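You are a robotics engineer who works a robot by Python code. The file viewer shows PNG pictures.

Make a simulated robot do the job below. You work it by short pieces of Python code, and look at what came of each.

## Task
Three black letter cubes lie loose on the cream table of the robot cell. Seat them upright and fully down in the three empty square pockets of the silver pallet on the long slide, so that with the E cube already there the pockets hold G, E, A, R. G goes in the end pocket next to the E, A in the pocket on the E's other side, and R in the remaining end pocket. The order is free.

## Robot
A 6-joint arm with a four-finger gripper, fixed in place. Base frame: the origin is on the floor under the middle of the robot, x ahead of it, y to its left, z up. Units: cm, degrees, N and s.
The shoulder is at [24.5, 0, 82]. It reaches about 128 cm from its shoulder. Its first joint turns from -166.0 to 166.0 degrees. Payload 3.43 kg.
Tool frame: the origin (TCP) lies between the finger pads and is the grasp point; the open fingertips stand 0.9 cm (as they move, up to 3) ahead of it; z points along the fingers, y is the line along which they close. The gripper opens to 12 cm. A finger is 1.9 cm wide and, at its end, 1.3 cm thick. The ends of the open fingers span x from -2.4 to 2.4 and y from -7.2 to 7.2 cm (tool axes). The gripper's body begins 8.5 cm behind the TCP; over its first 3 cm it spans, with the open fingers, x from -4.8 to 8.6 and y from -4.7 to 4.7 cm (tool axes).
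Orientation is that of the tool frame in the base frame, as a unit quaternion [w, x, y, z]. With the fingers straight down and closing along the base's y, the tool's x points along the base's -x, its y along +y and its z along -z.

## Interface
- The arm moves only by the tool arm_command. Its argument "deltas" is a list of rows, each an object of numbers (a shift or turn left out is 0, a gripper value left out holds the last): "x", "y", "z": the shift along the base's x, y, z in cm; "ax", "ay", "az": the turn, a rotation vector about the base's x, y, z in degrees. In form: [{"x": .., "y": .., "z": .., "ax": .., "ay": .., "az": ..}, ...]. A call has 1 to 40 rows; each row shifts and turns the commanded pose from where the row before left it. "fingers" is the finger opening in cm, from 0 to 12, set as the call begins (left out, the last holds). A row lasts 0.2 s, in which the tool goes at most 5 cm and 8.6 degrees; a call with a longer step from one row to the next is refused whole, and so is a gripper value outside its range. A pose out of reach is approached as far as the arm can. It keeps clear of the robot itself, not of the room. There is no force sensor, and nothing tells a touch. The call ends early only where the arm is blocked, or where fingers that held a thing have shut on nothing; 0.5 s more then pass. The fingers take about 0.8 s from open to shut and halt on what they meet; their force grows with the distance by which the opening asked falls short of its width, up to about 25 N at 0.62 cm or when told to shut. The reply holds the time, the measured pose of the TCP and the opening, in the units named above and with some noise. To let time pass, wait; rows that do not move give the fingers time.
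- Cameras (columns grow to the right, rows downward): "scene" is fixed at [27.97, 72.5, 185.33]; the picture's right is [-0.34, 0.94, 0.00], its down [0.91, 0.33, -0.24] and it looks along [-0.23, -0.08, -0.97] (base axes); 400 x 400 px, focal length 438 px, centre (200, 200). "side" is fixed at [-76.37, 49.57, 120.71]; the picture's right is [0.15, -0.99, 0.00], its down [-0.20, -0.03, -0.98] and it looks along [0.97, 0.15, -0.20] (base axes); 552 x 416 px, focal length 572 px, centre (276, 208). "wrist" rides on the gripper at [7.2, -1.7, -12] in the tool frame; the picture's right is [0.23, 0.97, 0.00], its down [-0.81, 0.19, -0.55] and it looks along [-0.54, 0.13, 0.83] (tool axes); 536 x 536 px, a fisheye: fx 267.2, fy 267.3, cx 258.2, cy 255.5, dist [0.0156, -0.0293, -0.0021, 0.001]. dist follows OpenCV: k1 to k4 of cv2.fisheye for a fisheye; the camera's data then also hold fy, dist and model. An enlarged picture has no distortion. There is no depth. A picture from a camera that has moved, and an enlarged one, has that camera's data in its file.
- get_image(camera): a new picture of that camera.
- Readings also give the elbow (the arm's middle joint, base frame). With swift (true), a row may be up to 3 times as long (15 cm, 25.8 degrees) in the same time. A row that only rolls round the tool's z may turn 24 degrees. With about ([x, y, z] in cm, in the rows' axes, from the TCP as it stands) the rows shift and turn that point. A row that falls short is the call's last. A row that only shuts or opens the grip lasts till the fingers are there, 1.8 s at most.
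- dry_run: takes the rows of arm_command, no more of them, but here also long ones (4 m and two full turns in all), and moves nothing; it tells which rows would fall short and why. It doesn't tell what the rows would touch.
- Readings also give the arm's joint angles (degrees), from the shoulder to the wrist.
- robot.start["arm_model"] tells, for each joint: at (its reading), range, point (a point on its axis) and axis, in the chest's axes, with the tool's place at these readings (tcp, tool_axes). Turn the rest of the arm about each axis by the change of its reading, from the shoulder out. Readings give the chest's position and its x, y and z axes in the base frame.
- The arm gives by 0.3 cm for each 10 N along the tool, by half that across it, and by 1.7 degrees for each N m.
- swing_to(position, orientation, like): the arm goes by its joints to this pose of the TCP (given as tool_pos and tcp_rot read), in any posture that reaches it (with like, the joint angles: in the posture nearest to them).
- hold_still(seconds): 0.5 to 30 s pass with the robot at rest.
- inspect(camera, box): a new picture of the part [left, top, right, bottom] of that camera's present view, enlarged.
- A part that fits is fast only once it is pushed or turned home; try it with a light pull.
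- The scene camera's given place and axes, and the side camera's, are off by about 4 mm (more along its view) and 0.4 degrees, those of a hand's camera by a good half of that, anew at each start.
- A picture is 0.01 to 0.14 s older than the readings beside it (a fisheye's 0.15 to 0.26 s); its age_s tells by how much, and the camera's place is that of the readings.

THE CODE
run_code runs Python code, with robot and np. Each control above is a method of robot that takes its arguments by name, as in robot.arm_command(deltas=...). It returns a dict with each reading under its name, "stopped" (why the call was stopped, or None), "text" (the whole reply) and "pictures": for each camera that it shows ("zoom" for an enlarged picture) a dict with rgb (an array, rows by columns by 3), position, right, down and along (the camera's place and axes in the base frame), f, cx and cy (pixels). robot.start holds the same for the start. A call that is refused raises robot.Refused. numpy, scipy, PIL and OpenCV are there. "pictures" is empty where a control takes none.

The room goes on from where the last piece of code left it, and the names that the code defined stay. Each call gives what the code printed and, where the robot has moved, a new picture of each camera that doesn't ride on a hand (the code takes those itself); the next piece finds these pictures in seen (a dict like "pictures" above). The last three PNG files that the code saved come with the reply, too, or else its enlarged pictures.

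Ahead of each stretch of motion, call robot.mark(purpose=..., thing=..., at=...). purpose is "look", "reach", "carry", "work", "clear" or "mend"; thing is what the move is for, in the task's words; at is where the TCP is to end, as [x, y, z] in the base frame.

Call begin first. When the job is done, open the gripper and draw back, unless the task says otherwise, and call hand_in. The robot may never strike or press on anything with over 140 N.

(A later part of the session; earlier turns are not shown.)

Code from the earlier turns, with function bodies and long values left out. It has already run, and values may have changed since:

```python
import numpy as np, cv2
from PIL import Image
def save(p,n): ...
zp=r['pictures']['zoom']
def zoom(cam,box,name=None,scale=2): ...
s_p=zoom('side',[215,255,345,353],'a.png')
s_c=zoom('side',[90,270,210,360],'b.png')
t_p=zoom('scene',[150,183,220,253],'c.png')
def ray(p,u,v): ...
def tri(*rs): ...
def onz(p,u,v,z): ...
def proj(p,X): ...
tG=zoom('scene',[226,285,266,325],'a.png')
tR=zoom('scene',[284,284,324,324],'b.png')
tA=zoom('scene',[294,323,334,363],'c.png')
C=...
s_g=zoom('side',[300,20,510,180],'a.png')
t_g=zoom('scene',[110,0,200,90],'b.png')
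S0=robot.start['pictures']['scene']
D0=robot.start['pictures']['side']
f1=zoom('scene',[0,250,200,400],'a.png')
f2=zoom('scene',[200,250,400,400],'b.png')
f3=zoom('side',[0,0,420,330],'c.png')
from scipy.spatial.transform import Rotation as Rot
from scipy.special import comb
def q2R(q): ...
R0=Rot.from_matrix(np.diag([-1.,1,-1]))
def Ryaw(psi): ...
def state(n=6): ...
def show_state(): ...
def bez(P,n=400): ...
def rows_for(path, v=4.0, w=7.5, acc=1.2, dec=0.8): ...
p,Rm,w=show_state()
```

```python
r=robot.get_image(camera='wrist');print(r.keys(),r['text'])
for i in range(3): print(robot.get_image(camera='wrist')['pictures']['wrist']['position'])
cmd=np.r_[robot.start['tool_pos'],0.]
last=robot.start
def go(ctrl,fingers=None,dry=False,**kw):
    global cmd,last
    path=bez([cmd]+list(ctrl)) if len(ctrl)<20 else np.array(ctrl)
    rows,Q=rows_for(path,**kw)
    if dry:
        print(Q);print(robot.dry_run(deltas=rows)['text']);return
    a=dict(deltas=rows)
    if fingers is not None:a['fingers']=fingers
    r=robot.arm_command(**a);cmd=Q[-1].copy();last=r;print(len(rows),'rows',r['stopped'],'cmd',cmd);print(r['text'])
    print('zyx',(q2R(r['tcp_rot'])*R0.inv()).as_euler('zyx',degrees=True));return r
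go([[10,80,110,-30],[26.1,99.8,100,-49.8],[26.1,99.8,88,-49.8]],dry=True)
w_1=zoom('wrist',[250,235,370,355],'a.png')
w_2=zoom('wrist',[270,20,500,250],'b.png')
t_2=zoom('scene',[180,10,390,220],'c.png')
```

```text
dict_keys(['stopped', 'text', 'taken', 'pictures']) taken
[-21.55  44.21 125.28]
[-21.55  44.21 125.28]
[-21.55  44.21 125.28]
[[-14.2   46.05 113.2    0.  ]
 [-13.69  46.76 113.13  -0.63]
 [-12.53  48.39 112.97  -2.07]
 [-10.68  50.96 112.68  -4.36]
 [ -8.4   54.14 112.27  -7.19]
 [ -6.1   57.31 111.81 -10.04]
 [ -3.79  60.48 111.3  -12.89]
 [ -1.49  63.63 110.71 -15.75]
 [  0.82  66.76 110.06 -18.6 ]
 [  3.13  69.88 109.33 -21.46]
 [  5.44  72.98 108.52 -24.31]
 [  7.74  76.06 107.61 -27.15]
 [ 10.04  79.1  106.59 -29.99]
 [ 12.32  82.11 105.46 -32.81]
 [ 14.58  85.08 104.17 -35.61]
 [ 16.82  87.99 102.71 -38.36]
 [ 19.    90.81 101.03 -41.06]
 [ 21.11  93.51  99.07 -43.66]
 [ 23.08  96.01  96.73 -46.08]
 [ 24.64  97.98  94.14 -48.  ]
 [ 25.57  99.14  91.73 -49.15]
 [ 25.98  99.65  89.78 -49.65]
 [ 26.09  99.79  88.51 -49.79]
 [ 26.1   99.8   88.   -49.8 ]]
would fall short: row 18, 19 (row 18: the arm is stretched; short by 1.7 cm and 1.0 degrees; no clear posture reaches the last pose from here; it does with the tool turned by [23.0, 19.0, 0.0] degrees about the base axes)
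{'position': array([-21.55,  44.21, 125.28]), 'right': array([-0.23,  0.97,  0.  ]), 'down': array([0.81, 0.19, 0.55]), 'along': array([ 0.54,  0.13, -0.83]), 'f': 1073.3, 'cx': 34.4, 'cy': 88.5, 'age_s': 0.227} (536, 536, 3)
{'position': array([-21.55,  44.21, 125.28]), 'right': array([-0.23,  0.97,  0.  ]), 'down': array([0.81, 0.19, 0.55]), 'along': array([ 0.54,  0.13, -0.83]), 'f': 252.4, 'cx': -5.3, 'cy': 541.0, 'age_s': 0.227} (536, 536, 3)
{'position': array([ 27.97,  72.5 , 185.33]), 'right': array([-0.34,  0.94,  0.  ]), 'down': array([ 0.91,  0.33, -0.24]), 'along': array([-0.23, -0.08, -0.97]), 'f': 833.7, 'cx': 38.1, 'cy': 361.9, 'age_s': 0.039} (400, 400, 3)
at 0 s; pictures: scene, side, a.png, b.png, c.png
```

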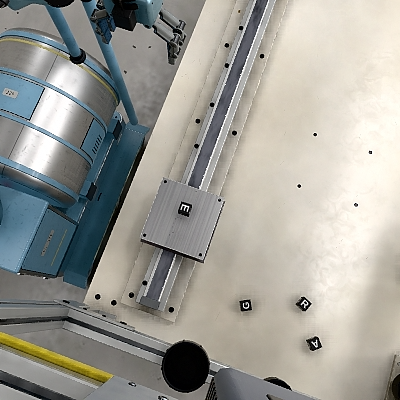

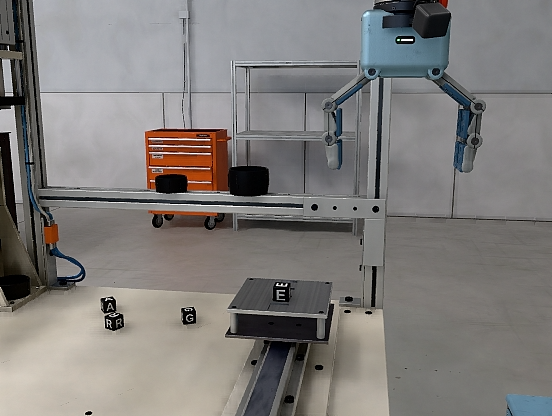

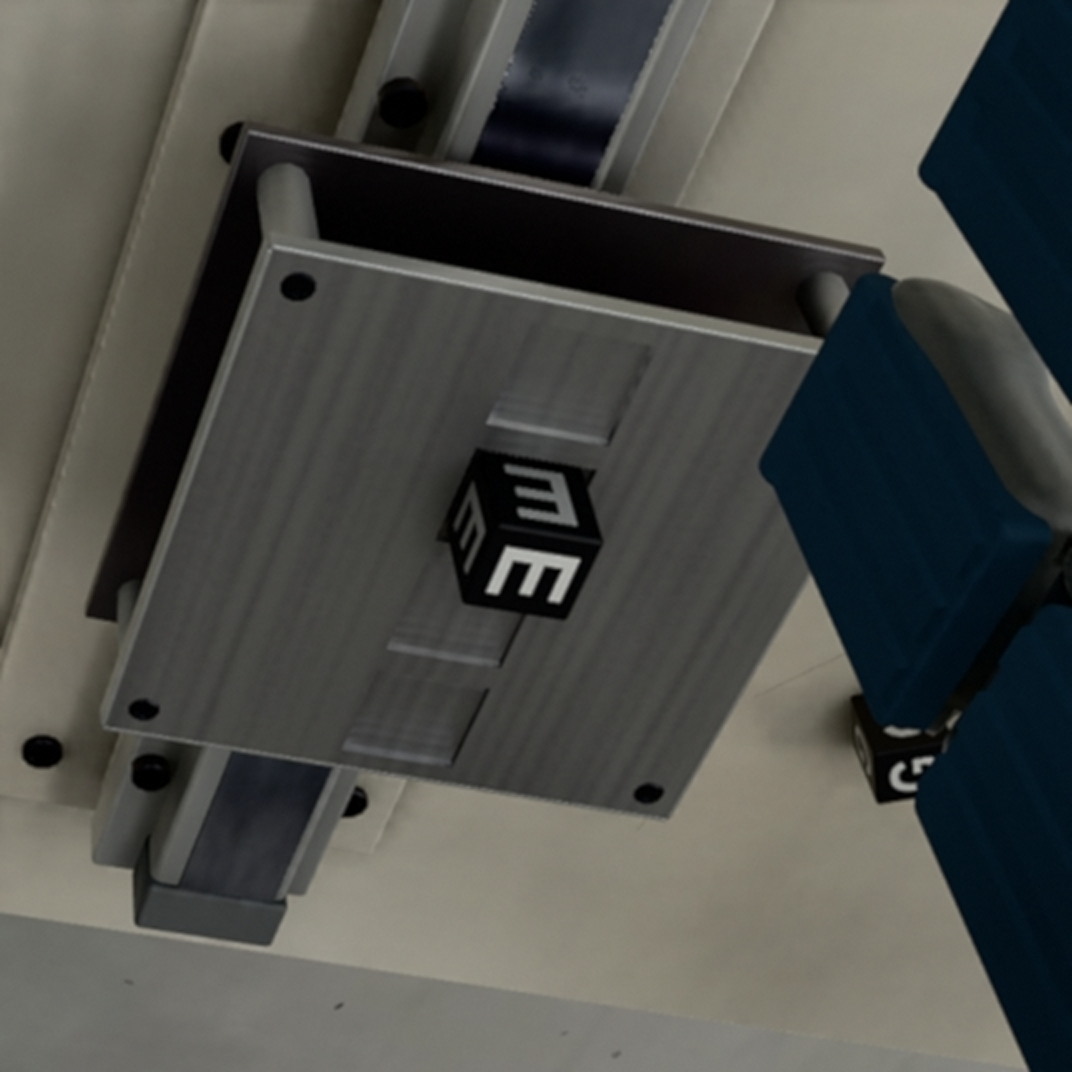

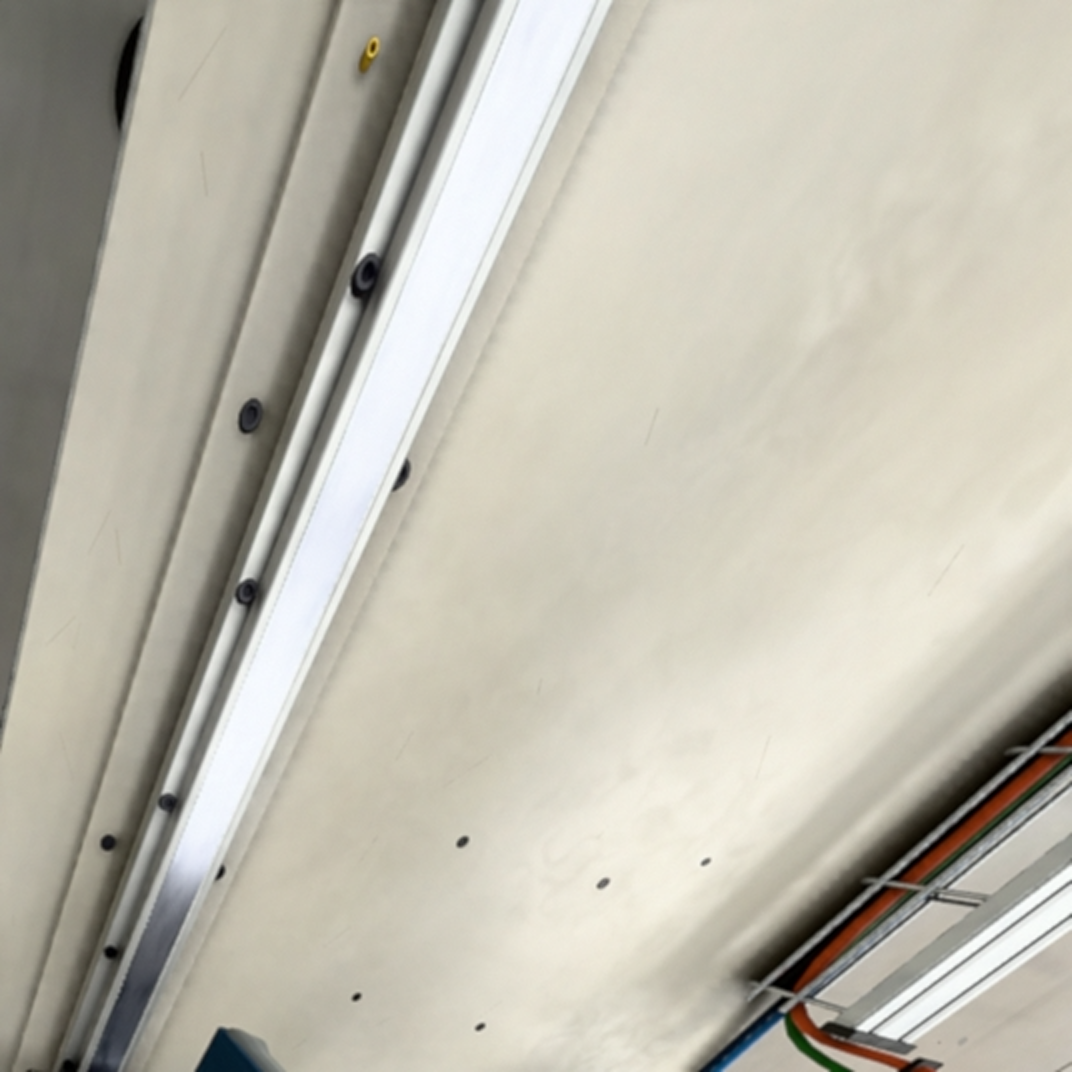

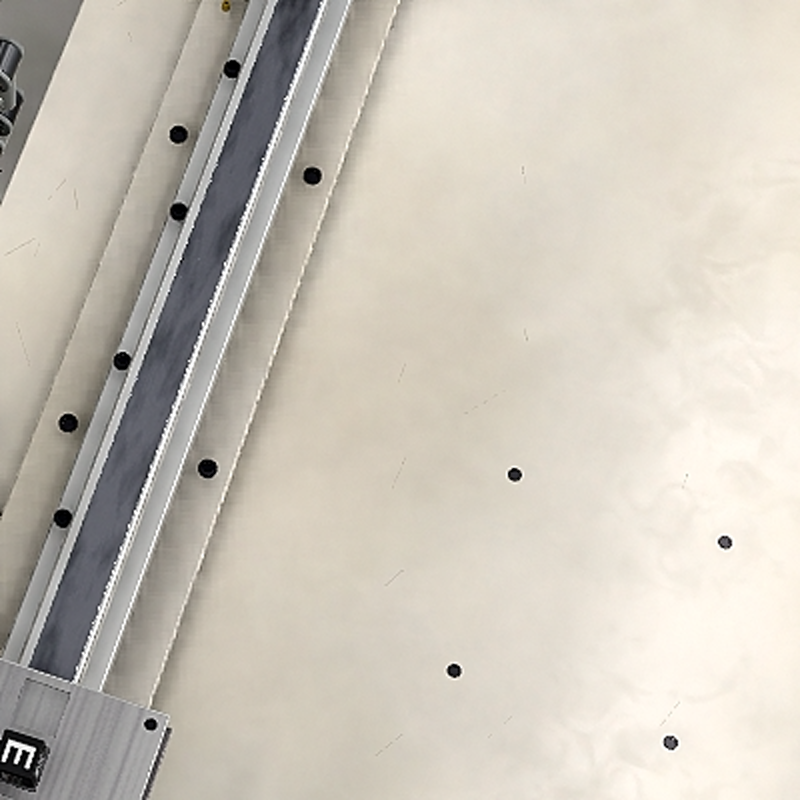

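```python
def Rtool(psi,lean=0.,side=0.):
    # lean>0: the wrist tips toward the tool's -x (base +x at psi=0)
    return Rot.from_euler('z',psi,degrees=True)*Rot.from_euler('y',lean,degrees=True)*Rot.from_euler('x',side,degrees=True)*R0
def test(P,Rt):
    mid=np.array([15,85,95.]);rv=(Rt*R0.inv()).as_rotvec(degrees=True)
    a=mid-cmd[:3];b=np.array(P)-mid
    return robot.dry_run(deltas=[dict(x=a[0],y=a[1],z=a[2],ax=rv[0],ay=rv[1],az=rv[2]),dict(x=b[0],y=b[1],z=b[2])])['text']
for lean in (0,4,6,8,10,12):
    Rt=Rtool(-49.8,lean);zt=Rt.apply([0,0,1]);tip=np.array([26.1,99.9,78.4])
    for back in (0,5):
        P=tip-zt*(3+back)-Rt.apply([0.3,0,0]);print(lean,back,P,test(P,Rt))
print('R',test([18.3,95.1,81.3],Rtool(66.5)),test([18.3,95.1,87],Rtool(66.5)))
# crossbar
for a,b in [((540,515),(766,497)),((216,402),(973,503))]:
    print(tri(ray(f1,a[0]/2,a[1]/2),ray(f3,b[0]/2,b[1]/2)))
def onx(p,u,v,x):
    o,d=ray(p,u,v);return o+d*(x-o[0])/d[0]
print(onx(f3,200/2,480/2,35.4),onx(f3,200/2,525/2,35.4),onx(f3,215/2,690/2,35.4))
print(onz(f2,45/2,637/2,100),onz(f1,680/2,580/2,100))
g1=zoom('scene',[40,0,190,150],'a.png')
g2=zoom('side',[340,0,480,105],'b.png')
```

```text
0 0 [26.29 99.67 81.4 ] every row is in reach
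0 5 [26.29 99.67 86.4 ] would fall short: row 2 (row 2: the arm is stretched; short by 0.5 cm and 0.0 degrees; another posture of the arm reaches the last pose)
4 0 [26.43 99.51 81.37] every row is in reach
4 5 [26.65 99.25 86.36] every row is in reach
6 0 [26.49 99.43 81.35] every row is in reach
6 5 [26.83 99.03 86.32] every row is in reach
8 0 [26.56 99.35 81.33] every row is in reach
8 5 [27.01 98.82 86.28] every row is in reach
10 0 [26.63 99.28 81.3 ] every row is in reach
10 5 [27.19 98.61 86.23] every row is in reach
12 0 [26.69 99.2  81.27] every row is in reach
12 5 [27.36 98.41 86.16] every row is in reach
R every row is in reach every row is in reach
(array([ 35.26,  61.68, 100.19]), [0.5182437258618208, 0.518243725861847])
(array([ 35.62,  45.4 , 100.06]), [0.3659660512526574, 0.3659660512526433])
[ 35.4  108.99 100.36] [ 35.4  109.27  96.49] [ 35.4  108.94  81.92]
[ 35.48  77.39 100.  ] [ 35.7   69.36 100.  ]
{'position': array([ 27.97,  72.5 , 185.33]), 'right': array([-0.34,  0.94,  0.  ]), 'down': array([ 0.91,  0.33, -0.24]), 'along': array([-0.23, -0.08, -0.97]), 'f': 1167.2, 'cx': 426.7, 'cy': 533.3, 'age_s': 0.039} (400, 400, 3)
{'position': array([-76.37,  49.57, 120.71]), 'right': array([ 0.15, -0.99,  0.  ]), 'down': array([-0.2 , -0.03, -0.98]), 'along': array([ 0.97,  0.15, -0.2 ]), 'f': 2253.2, 'cx': -252.3, 'cy': 820.1, 'age_s': 0.034} (416, 552, 3)
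at 0 s; pictures: scene, side, a.png, b.png
```

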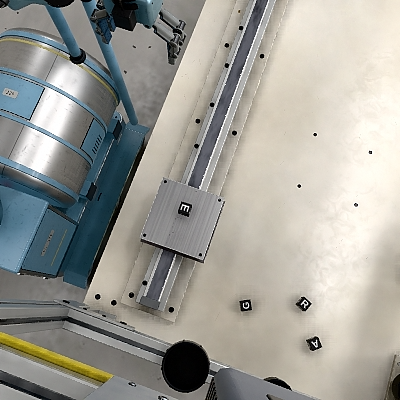

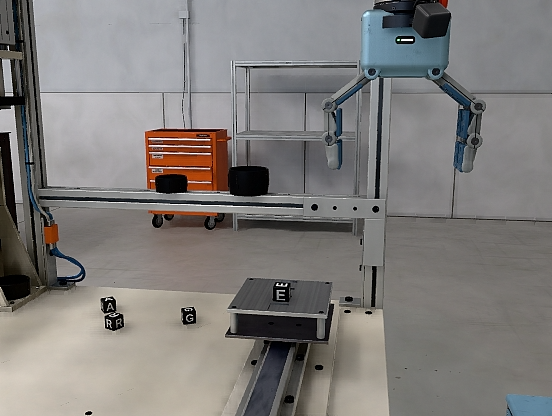

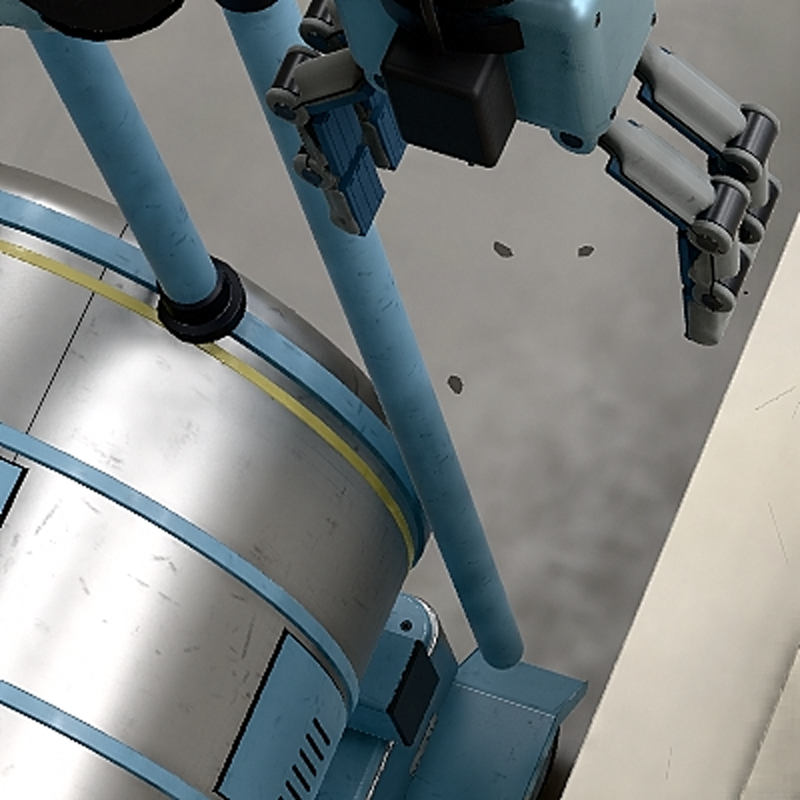

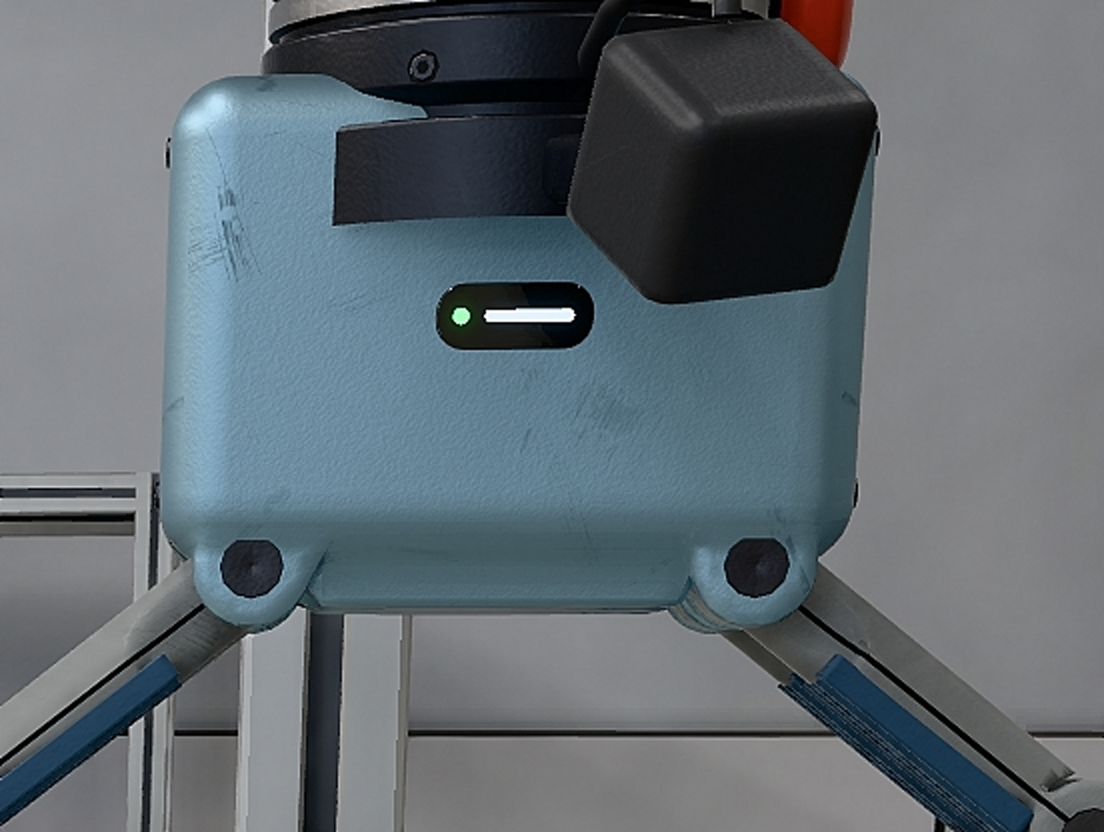

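```python
for z in (125,127,129): print(z,[onz(t_g,a/2,b/2,z)[:2]-cmd[:2] for a,b in [(15,125),(170,160),(205,280),(50,238)]])
print([onx(g2,a/2,b/2,-22.5)-cmd[:3] for a,b in [(567,213),(878,100),(660,303),(780,18)]])
poses={'0':robot.start}
robot.mark(purpose='reach',thing='A cube',at=[26.2,99.7,81.3])
r=go([[5,68,103,-49.8]],fingers=5.5)
poses['1']=r
W1=robot.get_image(camera='wrist')['pictures']['wrist']
Image.fromarray(cv2.resize(W1['rgb'],None,fx=2,fy=2,interpolation=cv2.INTER_CUBIC)).save('a.png')
```

```text
125 [array([ 3.84, -2.22]), array([3.57, 0.66]), array([5.64, 2.17]), array([ 5.78, -0.74])]
127 [array([ 5.11, -1.27]), array([4.85, 1.52]), array([6.85, 2.97]), array([6.98, 0.16])]
129 [array([ 6.38, -0.32]), array([6.13, 2.37]), array([8.06, 3.78]), array([8.19, 1.06])]
[array([-8.3 , -0.32, 13.18]), array([-8.3 , -3.63, 14.32]), array([-8.3 , -1.39, 12.2 ]), array([-8.3 , -2.53, 15.21])]
12 rows None cmd [  5.   68.  103.  -49.8]
time_s: 3.5
tool_pos: [4.87, 67.99, 103.19]
tcp_rot: [0.001, 0.42, 0.907, -0.002]
width: 5.47
joint angles: [-107.4, 20.1, 0.0, 91.8, -0.6, 90.4, 157.0]
elbow: [19.38, 16.27, 128.86]
joints allow a turn about the tool's z of: [10.0, -320.0]
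chest position: [25.39, -0.01, 81.66]
chest axes: [[0.9999, 0.0, -0.0131], [0.0, 1.0, -0.0001], [0.0131, 0.0001, 0.9999]]
zyx [-49.69  -0.01  -0.26]
at 4 s; pictures: scene, side, a.png
```

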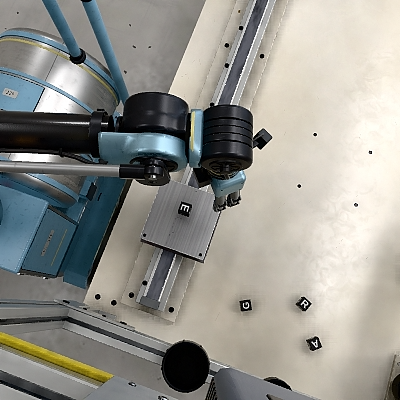

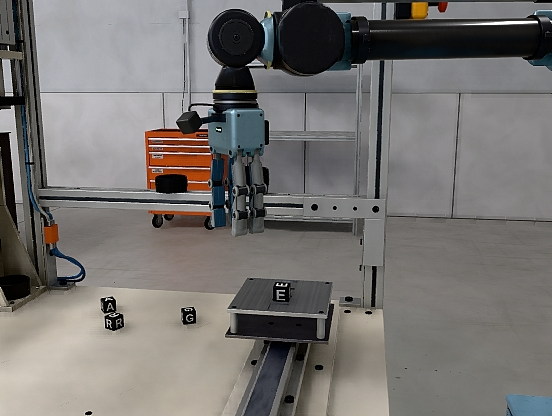

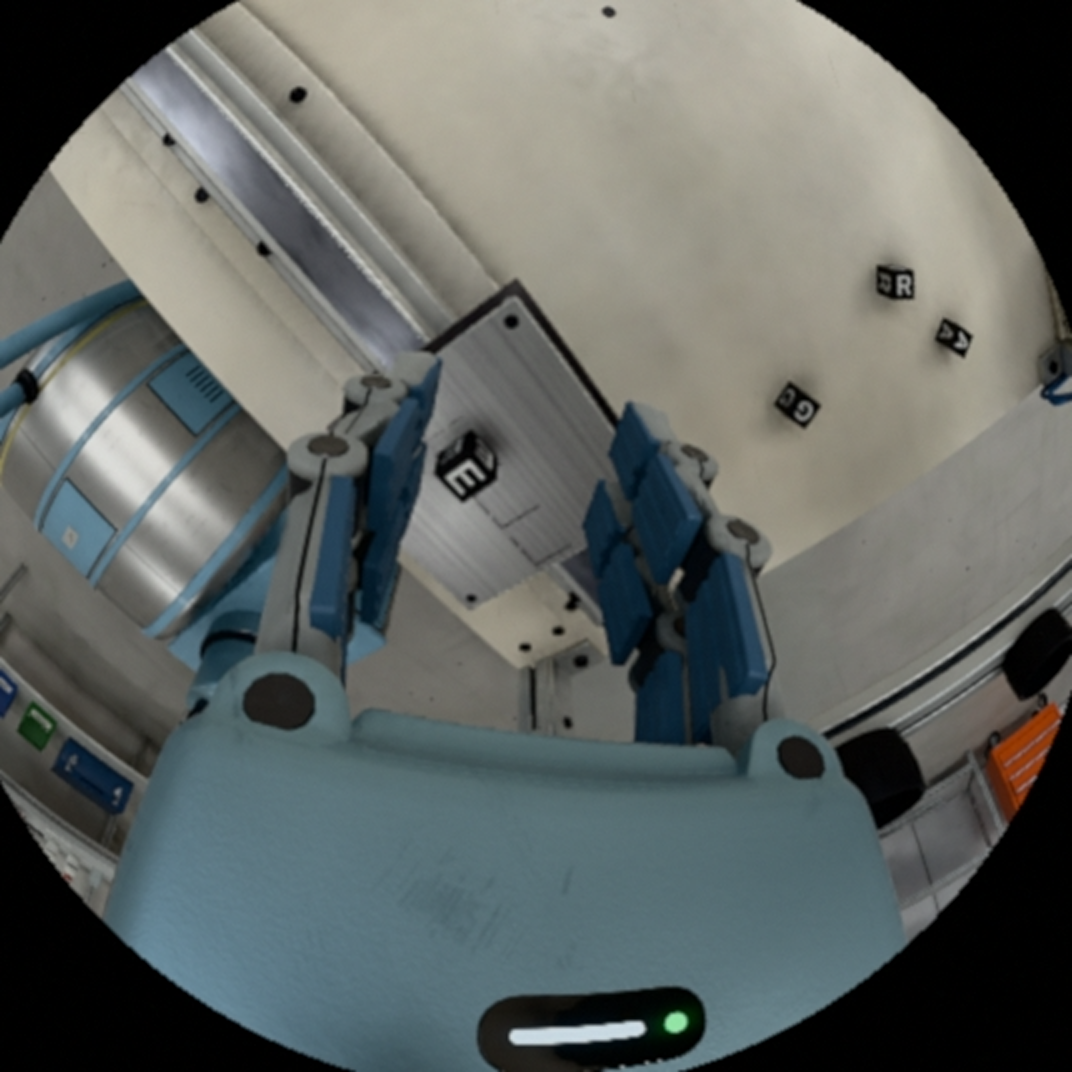

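```python
h1=zoom('scene',[110,70,280,240],'a.png')
h2=zoom('side',[150,0,480,248],'b.png')
h3=zoom('side',[150,95,350,245],'c.png')
S1=seen['scene']
base=np.array([24.3,0,0]);u=np.array(poses['1']['tool_pos'])-base;u[2]=0;u/=np.linalg.norm(u);n=np.array([u[1],-u[0],0])
for nm,(a,b),z in [('rodend',(152,185),127.5),('rodend',(152,185),134),('rod',(0,172),135),('rod',(0,172),128),('blue',(155,169),127.5),('wr',(228,176),127.5),('far',(155,92),127.5),('box',(192,185),116),('box',(205,187),116)]:
    X=onz(S1,a,b,z)-base;print(nm,z,round(X@u,1),round(X@n,1))
```

```text
{'position': array([ 27.97,  72.5 , 185.33]), 'right': array([-0.34,  0.94,  0.  ]), 'down': array([ 0.91,  0.33, -0.24]), 'along': array([-0.23, -0.08, -0.97]), 'f': 1029.9, 'cx': 211.8, 'cy': 305.9, 'age_s': 0.043} (400, 400, 3)
{'position': array([-76.37,  49.57, 120.71]), 'right': array([ 0.15, -0.99,  0.  ]), 'down': array([-0.2 , -0.03, -0.98]), 'along': array([ 0.97,  0.15, -0.2 ]), 'f': 955.9, 'cx': 210.8, 'cy': 347.9, 'age_s': 0.038} (416, 552, 3)
{'position': array([-76.37,  49.57, 120.71]), 'right': array([ 0.15, -0.99,  0.  ]), 'down': array([-0.2 , -0.03, -0.98]), 'along': array([ 0.97,  0.15, -0.2 ]), 'f': 1577.3, 'cx': 347.8, 'cy': 312.9, 'age_s': 0.038} (416, 552, 3)
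rodend 127.5 61.0 7.2
rodend 134 61.9 9.0
rod 135 43.6 8.9
rod 128 40.1 6.9
blue 127.5 61.2 4.9
wr 127.5 71.4 5.2
far 127.5 60.2 -6.8
box 116 66.1 3.5
box 116 68.2 3.7
at 4 s; pictures: a.png, b.png, c.png
```

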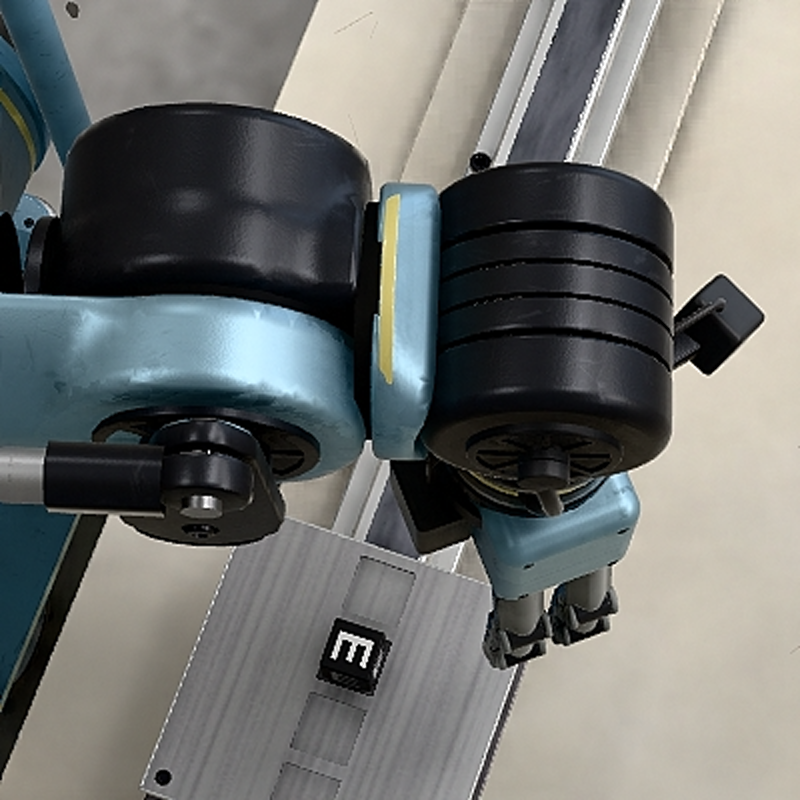

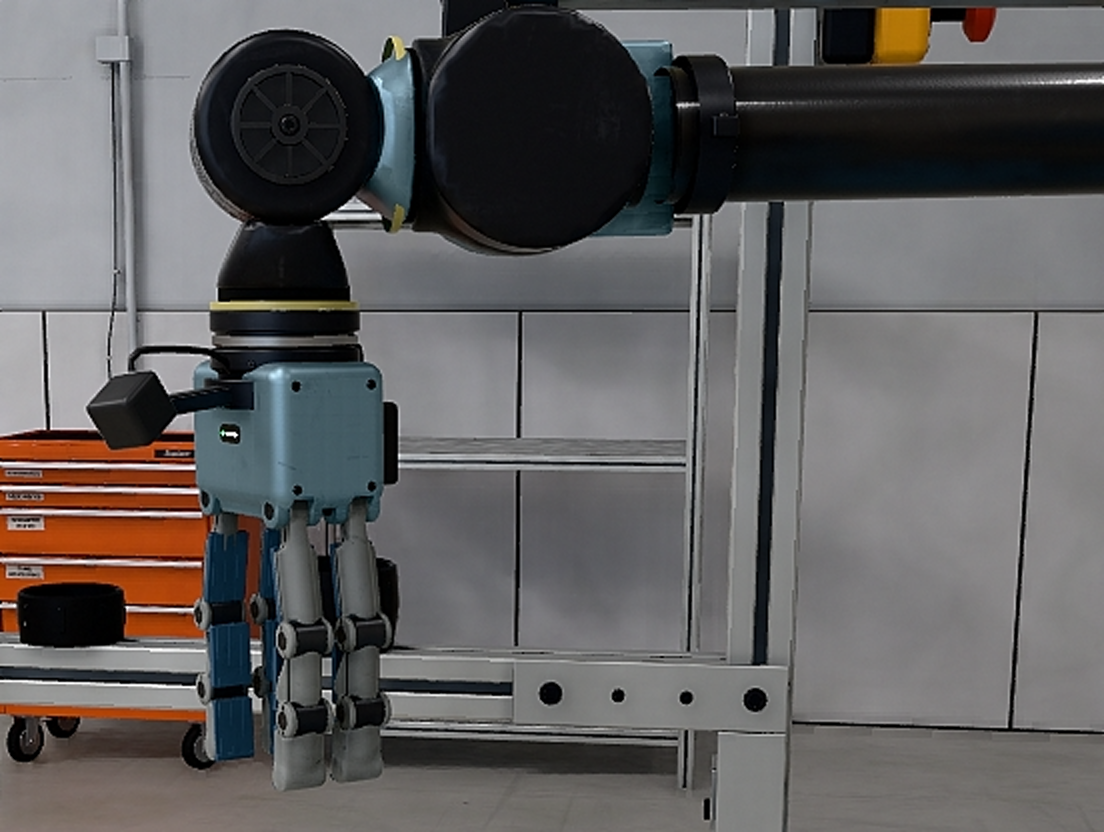

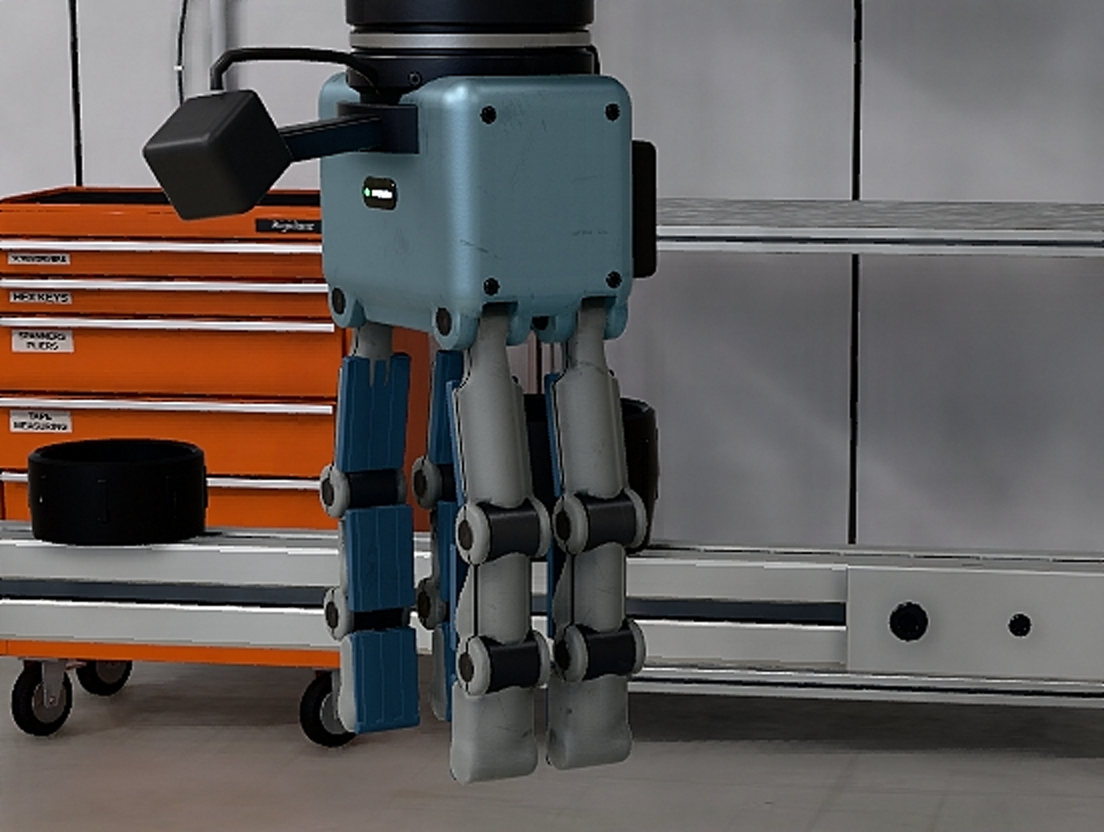

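```python
w1a=zoom('wrist',[185,145,345,315],'a.png')
w1b=zoom('wrist',[380,110,500,230],'b.png')
cu=zoom('scene',[240,350,310,400],'c.png')
def onplane(p,a,b,P0,nn):
    o,d=ray(p,a,b);return o+d*((P0-o)@nn)/(d@nn)
X=onz(h1,100,265,127.5)-base;print('hub',X@u,X@n)
print('rod bottom',onplane(h2,400,4,base+8*n,n))
print('wrist axis',onplane(h2,289/2,123/2,base-4.5*n,n),onplane(h2,540/2,126/2,base-5.5*n,n))
for z in (133,134,135):
    for nm,a in [('pin',(200,510)),('rodc',(20,475)),('sleeve',(100,477))]:
        X=onz(h1,a[0]/2,a[1]/2,z)-base;print(nm,z,round(X@u,1),round(X@n,1))
print('cup2',onx(h3,28/2,455/2,37.5),onx(h3,204/2,450/2,37.5))
```

```text
{'position': array([ -1.19,  72.36, 115.  ]), 'right': array([ 0.59,  0.81, -0.  ]), 'down': array([ 0.67, -0.49,  0.55]), 'along': array([ 0.44, -0.33, -0.83]), 'f': 777.3, 'cx': 244.7, 'cy': 353.7, 'age_s': 0.231} (536, 536, 3)
{'position': array([ -1.19,  72.36, 115.  ]), 'right': array([ 0.59,  0.81, -0.  ]), 'down': array([ 0.67, -0.49,  0.55]), 'along': array([ 0.44, -0.33, -0.83]), 'f': 479.7, 'cx': -235.4, 'cy': 524.4, 'age_s': 0.231} (536, 536, 3)
{'position': array([ 27.97,  72.5 , 185.33]), 'right': array([-0.34,  0.94,  0.  ]), 'down': array([ 0.91,  0.33, -0.24]), 'along': array([-0.23, -0.08, -0.97]), 'f': 2501.2, 'cx': -228.6, 'cy': -742.9, 'age_s': 0.043} (400, 400, 3)
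hub 61.05600524387828 6.857985870424793
rod bottom [ 19.36  46.4  134.55]
wrist axis [  0.55  66.73 127.94] [  2.31  56.94 127.85]
pin 133 61.7 7.9
rodc 133 56.9 7.2
sleeve 133 59.0 7.1
pin 134 61.9 8.2
rodc 134 57.1 7.5
sleeve 134 59.2 7.5
pin 135 62.0 8.5
rodc 135 57.3 7.8
sleeve 135 59.4 7.8
cup2 [ 37.5   92.86 103.27] [ 37.5   85.9  103.62]
at 4 s; pictures: a.png, b.png, c.png
```

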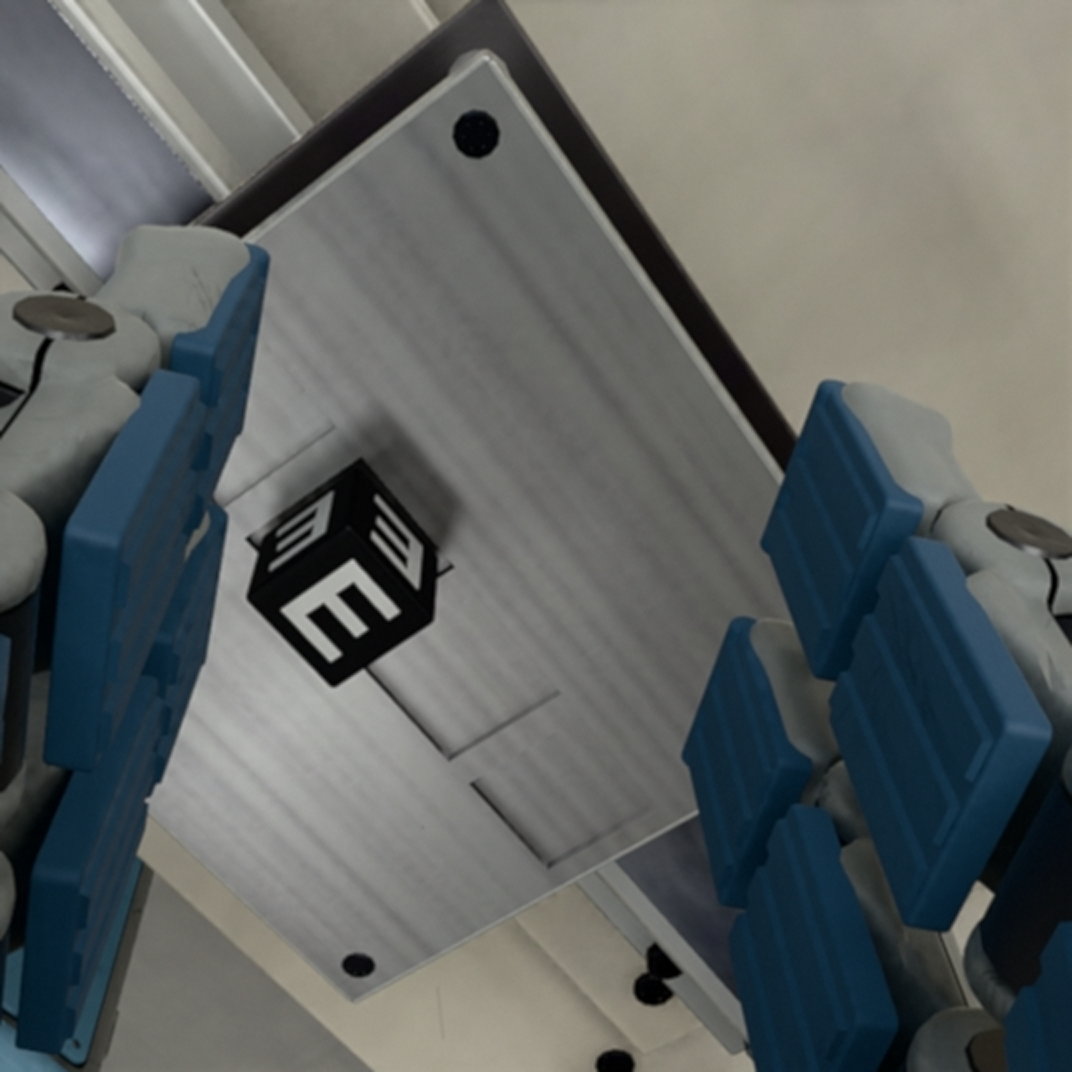

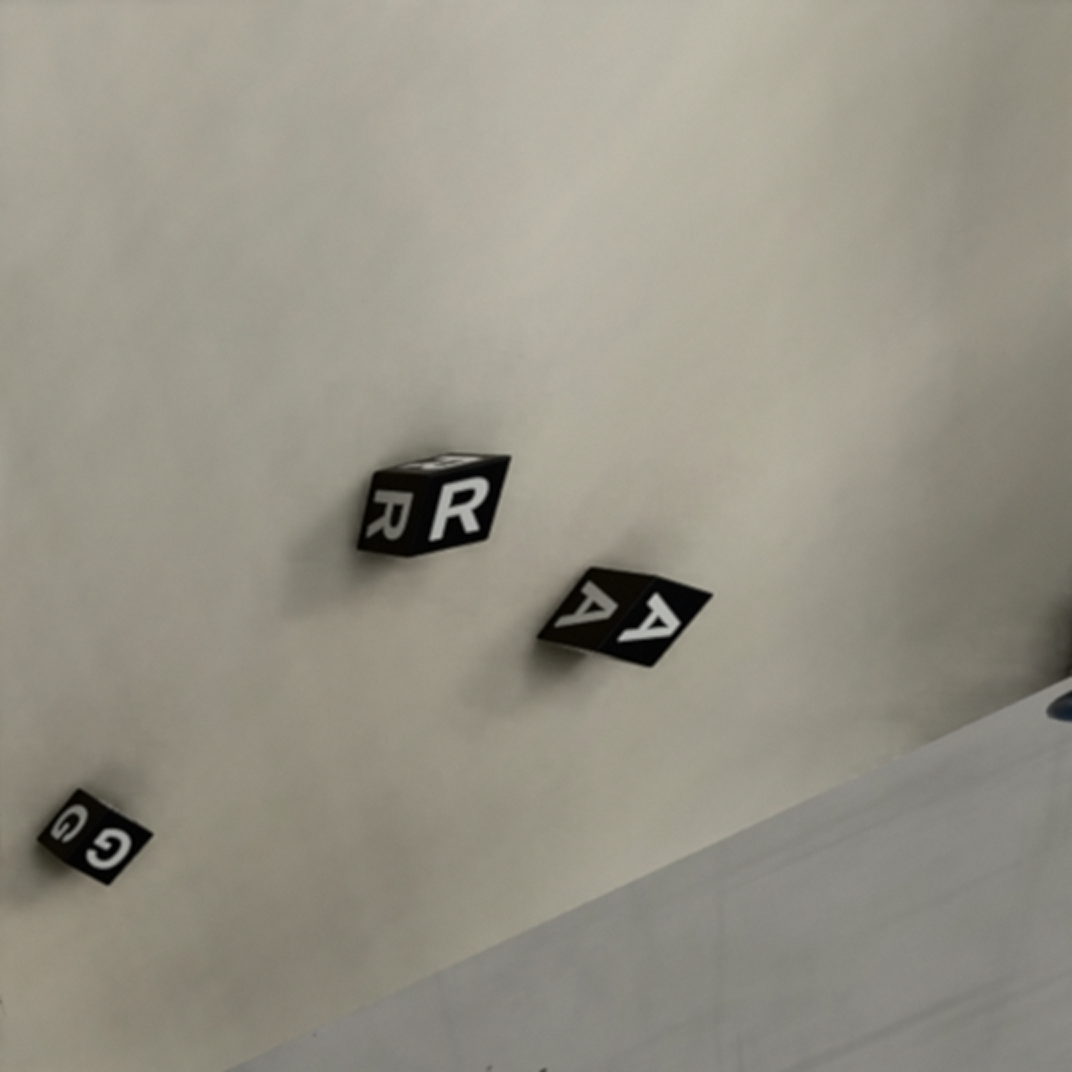

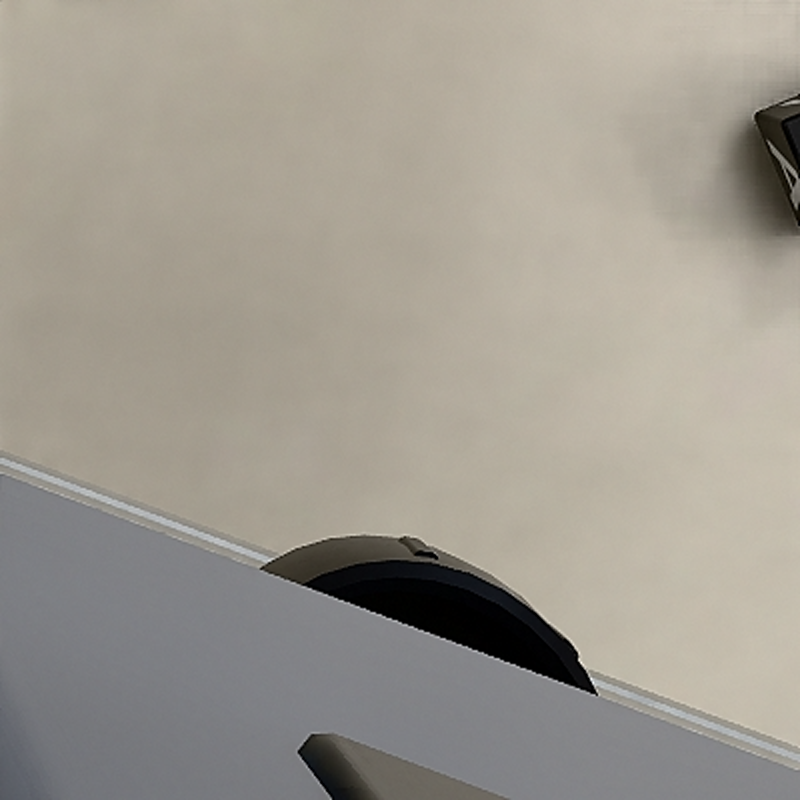

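```python
from scipy.optimize import least_squares
OBS=[]
def add(p,cam,pose,d,s=2,sig=1.0):
    for k,(a,b) in d.items(): OBS.append((p,cam,pose,k,a/s,b/s,sig))
add(zp,'scene','0',{'S_mp':(338.5,120.5),'S_mm':(121,47),'S_pp':(261.5,339.5),'S_pm':(38.5,260.5)},1,.6)
add(s_p,'side','0',{'S_mp':(161,441),'S_mm':(901,486),'S_pp':(308,205),'S_pm':(954,239),'PG_mp':(446,465),'PG_mm':(610,474),'PG_pp':(471,407),'PR_pm':(700,224),'PR_pp':(559,216),'CE_mp':(492,274),'CE_mm':(629,279),'CE_pm':(643,236),'CE_pp':(511,231)})
add(t_p,'scene','0',{'PG_mm':(421,58),'PG_mp':(556,102),'PG_pp':(508,234),'PG_pm':(373,188),'PE_mp':(495,267),'PE_pp':(447,401),'PE_pm':(310,353),'PA_mm':(297,388),'PA_mp':(434,435),'PA_pp':(385,571),'PA_pm':(247,523),'PR_mm':(234,558),'PR_mp':(371,605),'PR_pp':(322,745),'PR_pm':(184,695),'CE_mp':(479,247),'CE_mm':(359,209),'CE_pm':(318,323),'CE_pp':(438,363)})
# cube corners in the letter's own frame (x = letter's right, y = letter's up)
names={'G':['pm','pp','mp','mm'],'R':['mp','pp','pm','mm'],'A':['mm','pm','pp','mp']}
for k,(p,l) in C.items():
    for nm,(a,b) in zip(names[k],l):
        add(p,'scene','0',{f'C{k}_{nm}':a},sig=1.5);add(s_c,'side','0',{f'C{k}_{nm}':b})
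add(w_1,'wrist','0',{'S_mm':(298,287),'S_pm':(143,709),'S_pp':(649,793),'PG_mp':(652,346),'PG_pp':(609,444),'PG_pm':(486,423),'PA_pp':(501,666),'PA_pm':(387,648),'PR_mp':(490,689),'PR_pp':(453,765),'CE_mp':(603,541),'CE_pp':(567,619),'CE_pm':(462,601)})
add(w_2,'wrist','0',{'F1':(462,842),'F2':(603,883),'F3':(357,997),'F4':(480,1027),'F5':(251,414),'F6':(108,843)},sig=.7)
add(t_2,'scene','0',{'F1':(515,474),'F2':(725,542),'F3':(454,671),'F4':(671,743),'F5':(178,134),'F6':(68,423)},sig=.7)
add(w1a,'wrist','1',{'S_mp':(476,134),'S_pm':(358,965),'PG_pp':(335,427),'PE_mm':(246,538),'PE_pp':(454,567),'PA_pm':(450,760),'PA_pp':(560,693),'PR_mm':(470,784),'PR_pm':(549,867),'CE_mm':(247,596),'CE_pm':(333,688),'CE_pp':(435,620)})
add(w1b,'wrist','1',{'CR_pp':(511,456),'CR_pm':(488,540),'CR_mm':(410,557),'CA_mm':(653,575),'CA_pp':(652,668),'CA_mp':(714,594),'CG_mm':(155,834),'CG_mp':(108,886)})
add(g2,'side','0',{'V_pp':(251,568),'V_pm':(756,567)})
add(W1,'wrist','1',{'V_pm':(279,701),'V_pp':(801,758)})
add(h3,'side','1',{'V_pm':(444,322),'V_pp':(337,300),'T_pm':(488,114),'T_mm':(613,111),'B_pm':(491,287),'B_mm':(614,279)})
add(t_g,'scene','0',{'T_mp':(374,33),'B_mp':(400,187),'B_pp':(467,32)})
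add(h1,'scene','1',{'B_mp':(529,567),'B_pp':(623,532)})
add(s_g,'side','0',{'N_pp':(178,777),'N_pm':(877,793)},sig=2)
PAR={}
def par(n,v,sig=None): PAR[n]=[np.array(v,float),np.array(v,float),None if sig is None else np.array(sig,float)]
for c in('scene','side'):par(c,np.zeros(6),[.4,.4,.7,.4,.4,.4])
par('wrist',np.zeros(6),[.22,.22,.3,.25,.25,.25])
par('pal',[10.2,61.9,88.82,0]);par('dims',[6.6,3.6,1.43,1.22,0.03],[.3,.1,.1,.1,.05])
par('CE',[8.4,61.9,91.03,0]);par('CG',[23.3,82.2,80,-152]);par('CR',[18.3,95,80,66.5]);par('CA',[26.1,99.8,80,-49.8])
par('V',[3,3.3,-8.5]);par('T',[2,4.7,-14]);par('B',[2,4.7,-9.5]);par('N',[2,6.6,.9],[.3,.3,.05])
for o in OBS:
    if o[3][0]=='F' and o[1]=='scene':par(o[3],onz(o[0],o[4],o[5],77.5))
def addpose(k,r):
    poses[k]=r;par('pose'+k,np.zeros(6),[.05,.05,.05,.1,.1,.1])
for k in poses:addpose(k,poses[k])
SG={'p':1,'m':-1}
def rz(a):a=np.radians(a);return np.array([[np.cos(a),-np.sin(a),0],[np.sin(a),np.cos(a),0],[0,0,1]])
def rv(v):return cv2.Rodrigues(np.radians(np.array(v,float)))[0]
def tool(V,k):
    e=V['pose'+k];return np.array(poses[k]['tool_pos'])+e[:3],rv(e[3:])@q2R(poses[k]['tcp_rot']).as_matrix()
def point(V,n,k):
    if n[0]=='F':return V[n]
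    h,c=n.split('_');sx,sy=SG[c[0]],SG[c[1]];d=V['dims'];P=V['pal']
    if h=='S':return P[:3]+rz(P[3])@[sx*d[0],sy*d[0],d[4]]
    if h[0]=='P':return P[:3]+rz(P[3])@[('GEAR'.index(h[1])-1.5)*d[1]+sx*d[2],sy*d[2],0]
    dz=-2*d[3] if len(c)>2 else 0
    if h[0]=='C':return V[h][:3]+rz(V[h][3])@[sx*d[3],sy*d[3],dz]
    t,Rm=tool(V,k)
    if h[0]=='H': # held cube, in tool axes turned like the base at psi=0
        return t+Rm@np.diag([-1.,1,-1])@(V[h][:3]+rz(V[h][3])@rv([V[h][4],V[h][5],0])@[sx*d[3],sy*d[3],dz])
    return t+Rm@(V[h]*[sx,sy,1])
def fixcam(V,p,cam,k):
    M=np.stack([p['right'],p['down'],p['along']],1);o=np.array(p['position'],float);e=V[cam]
    o=o+M@e[:3];M=M@rv(e[3:])
    if cam=='wrist':
        e=V['pose'+k];t=np.array(poses[k]['tool_pos']);Q=rv(e[3:]);o=t+e[:3]+Q@(o-t);M=Q@M
    q=dict(p);q.update(position=o,right=M[:,0],down=M[:,1],along=M[:,2]);return q
def solve(show=None):
    ks=list(PAR);idx=np.cumsum([0]+[len(PAR[k][0]) for k in ks])
    un=lambda x:{k:x[idx[i]:idx[i+1]] for i,k in enumerate(ks)}
    def res(x):
        V=un(x);out=[];cache={}
        for p,cam,k,n,a,b,s in OBS:
            if id(p) not in cache:cache[id(p)]=fixcam(V,p,cam,k)
            out.append((proj(cache[id(p)],point(V,n,k))[0]-[a,b])/s)
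        for k in ks:
            if PAR[k][2] is not None:out.append((V[k]-PAR[k][1])/PAR[k][2])
        out.append(np.array([V['CG'][2]-V['CR'][2],V['CA'][2]-V['CR'][2],V['F1'][2]-V['F2'][2],V['F1'][2]-V['F3'][2],V['F1'][2]-V['F4'][2]])/.02)
        return np.concatenate(out)
    s=least_squares(res,np.concatenate([PAR[k][0] for k in ks]),loss='soft_l1',f_scale=2,max_nfev=15)
    V=un(s.x);sd=un(np.sqrt(np.diag(np.linalg.pinv(s.jac.T@s.jac))))
    for k in ks:
        PAR[k][0]=V[k].copy()
        if show is None or k in show:print(k,V[k],'+-',sd[k])
    e=s.fun[:2*len(OBS)].reshape(-1,2);print('rms',np.sqrt((e**2).mean()),[(o[1],o[2],o[3],x.round(1).tolist()) for o,x in zip(OBS,e) if np.abs(x).max()>2.5])
    return V
V=solve()
print('cup2 edge',[onz(fixcam(V,cu,'scene','1'),a/2,b/2,103.5) for a,b in [(430,556),(470,572),(510,595)]])
X=onz(fixcam(V,h1,'scene','1'),100,265,127.6)-base;print('hub',X@u,X@n)
X=onz(fixcam(V,h1,'scene','1'),10,237,135.2)-base;print('rod',X@u,X@n)
print('post',tri(ray(fixcam(V,f1,'scene','0'),108,201),ray(fixcam(V,f3,'side','0'),486.5,251.5)))
print('cup1',[onz(fixcam(V,f1,'scene','0'),a/2,b/2,105.5) for a,b in [(735,562),(770,565)]])
```

```text
scene [ 0.02  0.1   0.16  0.05 -0.02  0.15] +- [0.25 0.24 0.32 0.15 0.16 0.14]
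side [ 0.05  0.12  0.06 -0.01 -0.14  0.17] +- [0.18 0.21 0.28 0.1  0.14 0.09]
wrist [ 0.1  -0.03 -0.13  0.05  0.   -0.05] +- [0.03 0.08 0.12 0.11 0.11 0.14]
pal [10.2  61.92 88.7   0.08] +- [0.11 0.07 0.22 0.14]
dims [6.6  3.6  1.43 1.22 0.03] +- [0.02 0.01 0.01 0.01 0.02]
CE [ 8.39 61.92 90.91  0.02] +- [0.1  0.07 0.21 0.47]
CG [  23.28   82.18   79.9  -152.  ] +- [0.16 0.12 0.25 0.52]
CR [18.38 95.01 79.92 66.5 ] +- [0.17 0.15 0.25 0.49]
CA [ 26.13  99.78  79.94 -49.8 ] +- [0.19 0.17 0.25 0.47]
V [ 2.59  3.13 -8.85] +- [0.07 0.02 0.11]
T [  1.84   4.43 -14.1 ] +- [0.04 0.08 0.12]
B [ 1.77  4.31 -9.84] +- [0.03 0.06 0.11]
N [2.02 6.71 0.92] +- [0.29 0.08 0.05]
F1 [-24.68  85.93  77.48] +- [0.18 0.17 0.29]
F2 [-24.73 100.87  77.48] +- [0.2  0.22 0.29]
F3 [-9.65 86.   77.48] +- [0.17 0.16 0.29]
F4 [ -9.71 100.99  77.48] +- [0.19 0.21 0.29]
F5 [-42.04  55.41  77.5 ] +- [0.32 0.17 0.62]
F6 [-17.82  55.52  77.51] +- [0.26 0.14 0.59]
pose0 [-0.08 -0.09  0.3  -0.    0.02  0.  ] +- [0.07 0.07 0.18 0.08 0.09 0.08]
pose1 [-0.13  0.02  0.3  -0.01 -0.04  0.02] +- [0.09 0.05 0.18 0.08 0.09 0.08]
rms 1.7464884793275726 [('side', '0', 'CE_mm', [-2.7, 0.6]), ('wrist', '0', 'F5', [-4.5, -1.5]), ('wrist', '0', 'F6', [-1.7, -3.7]), ('side', '0', 'V_pp', [-0.1, 7.5]), ('side', '0', 'V_pm', [1.3, 5.9]), ('wrist', '1', 'V_pm', [0.8, -3.1]), ('wrist', '1', 'V_pp', [-0.0, -3.0]), ('scene', '1', 'B_mp', [-3.8, 14.3]), ('scene', '1', 'B_pp', [-5.3, 15.1])]
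cup2 edge [array([ 34.32,  89.06, 103.5 ]), array([ 34.33,  89.7 , 103.5 ]), array([ 34.44,  90.37, 103.5 ])]
hub 61.09160500136106 6.9285098114469115
rod 57.39324340544612 7.926809318485252
post (array([35.56, 45.48, 99.91]), [0.21205245769923134, 0.21205245769924022])
cup1 [array([ 33.7 ,  71.48, 105.5 ]), array([ 33.31,  72.95, 105.5 ])]
at 4 s; pictures: none, as the robot has not moved
```

```python
OBS[:]=[(o[:3]+('T'+o[3][1:],)+o[4:] if (o[0] is h1) else o) for o in OBS if o[3] not in('F5','F6')]
del PAR['F5'],PAR['F6']
for k in PAR:PAR[k][0]=PAR[k][1].copy()
V=solve()
```

```text
scene [ 0.05  0.1   0.16  0.04 -0.03  0.17] +- [0.22 0.21 0.29 0.13 0.14 0.13]
side [ 0.06  0.15  0.13  0.   -0.15  0.19] +- [0.17 0.2  0.26 0.09 0.13 0.09]
wrist [ 0.1  -0.02 -0.14  0.09 -0.01 -0.03] +- [0.03 0.07 0.1  0.1  0.11 0.12]
pal [10.19 61.94 88.69  0.07] +- [0.09 0.07 0.21 0.14]
dims [6.6  3.6  1.43 1.22 0.03] +- [0.02 0.01 0.01 0.01 0.02]
CE [ 8.39 61.93 90.9   0.02] +- [0.09 0.07 0.2  0.47]
CG [  23.28   82.19   79.9  -152.01] +- [0.14 0.12 0.23 0.51]
CR [18.39 95.02 79.92 66.49] +- [0.15 0.14 0.23 0.48]
CA [ 26.14  99.79  79.94 -49.8 ] +- [0.17 0.16 0.24 0.47]
V [ 2.6   3.11 -8.93] +- [0.06 0.02 0.09]
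T [  1.77   4.36 -14.07] +- [0.03 0.06 0.11]
B [ 1.74  4.31 -9.85] +- [0.03 0.06 0.1 ]
N [2.02 6.73 0.93] +- [0.29 0.08 0.05]
F1 [-24.67  85.94  77.49] +- [0.17 0.16 0.28]
F2 [-24.72 100.88  77.49] +- [0.19 0.21 0.28]
F3 [-9.64 86.01 77.49] +- [0.16 0.16 0.28]
F4 [ -9.7  101.    77.49] +- [0.18 0.2  0.28]
pose0 [-0.08 -0.05  0.32  0.01  0.03 -0.03] +- [0.06 0.06 0.17 0.08 0.08 0.09]
pose1 [-0.1   0.02  0.27 -0.   -0.01  0.02] +- [0.07 0.05 0.18 0.08 0.08 0.08]
rms 0.6612681251051417 [('side', '0', 'CE_mm', [-2.8, 0.7])]
at 4 s; pictures: none, as the robot has not moved
```

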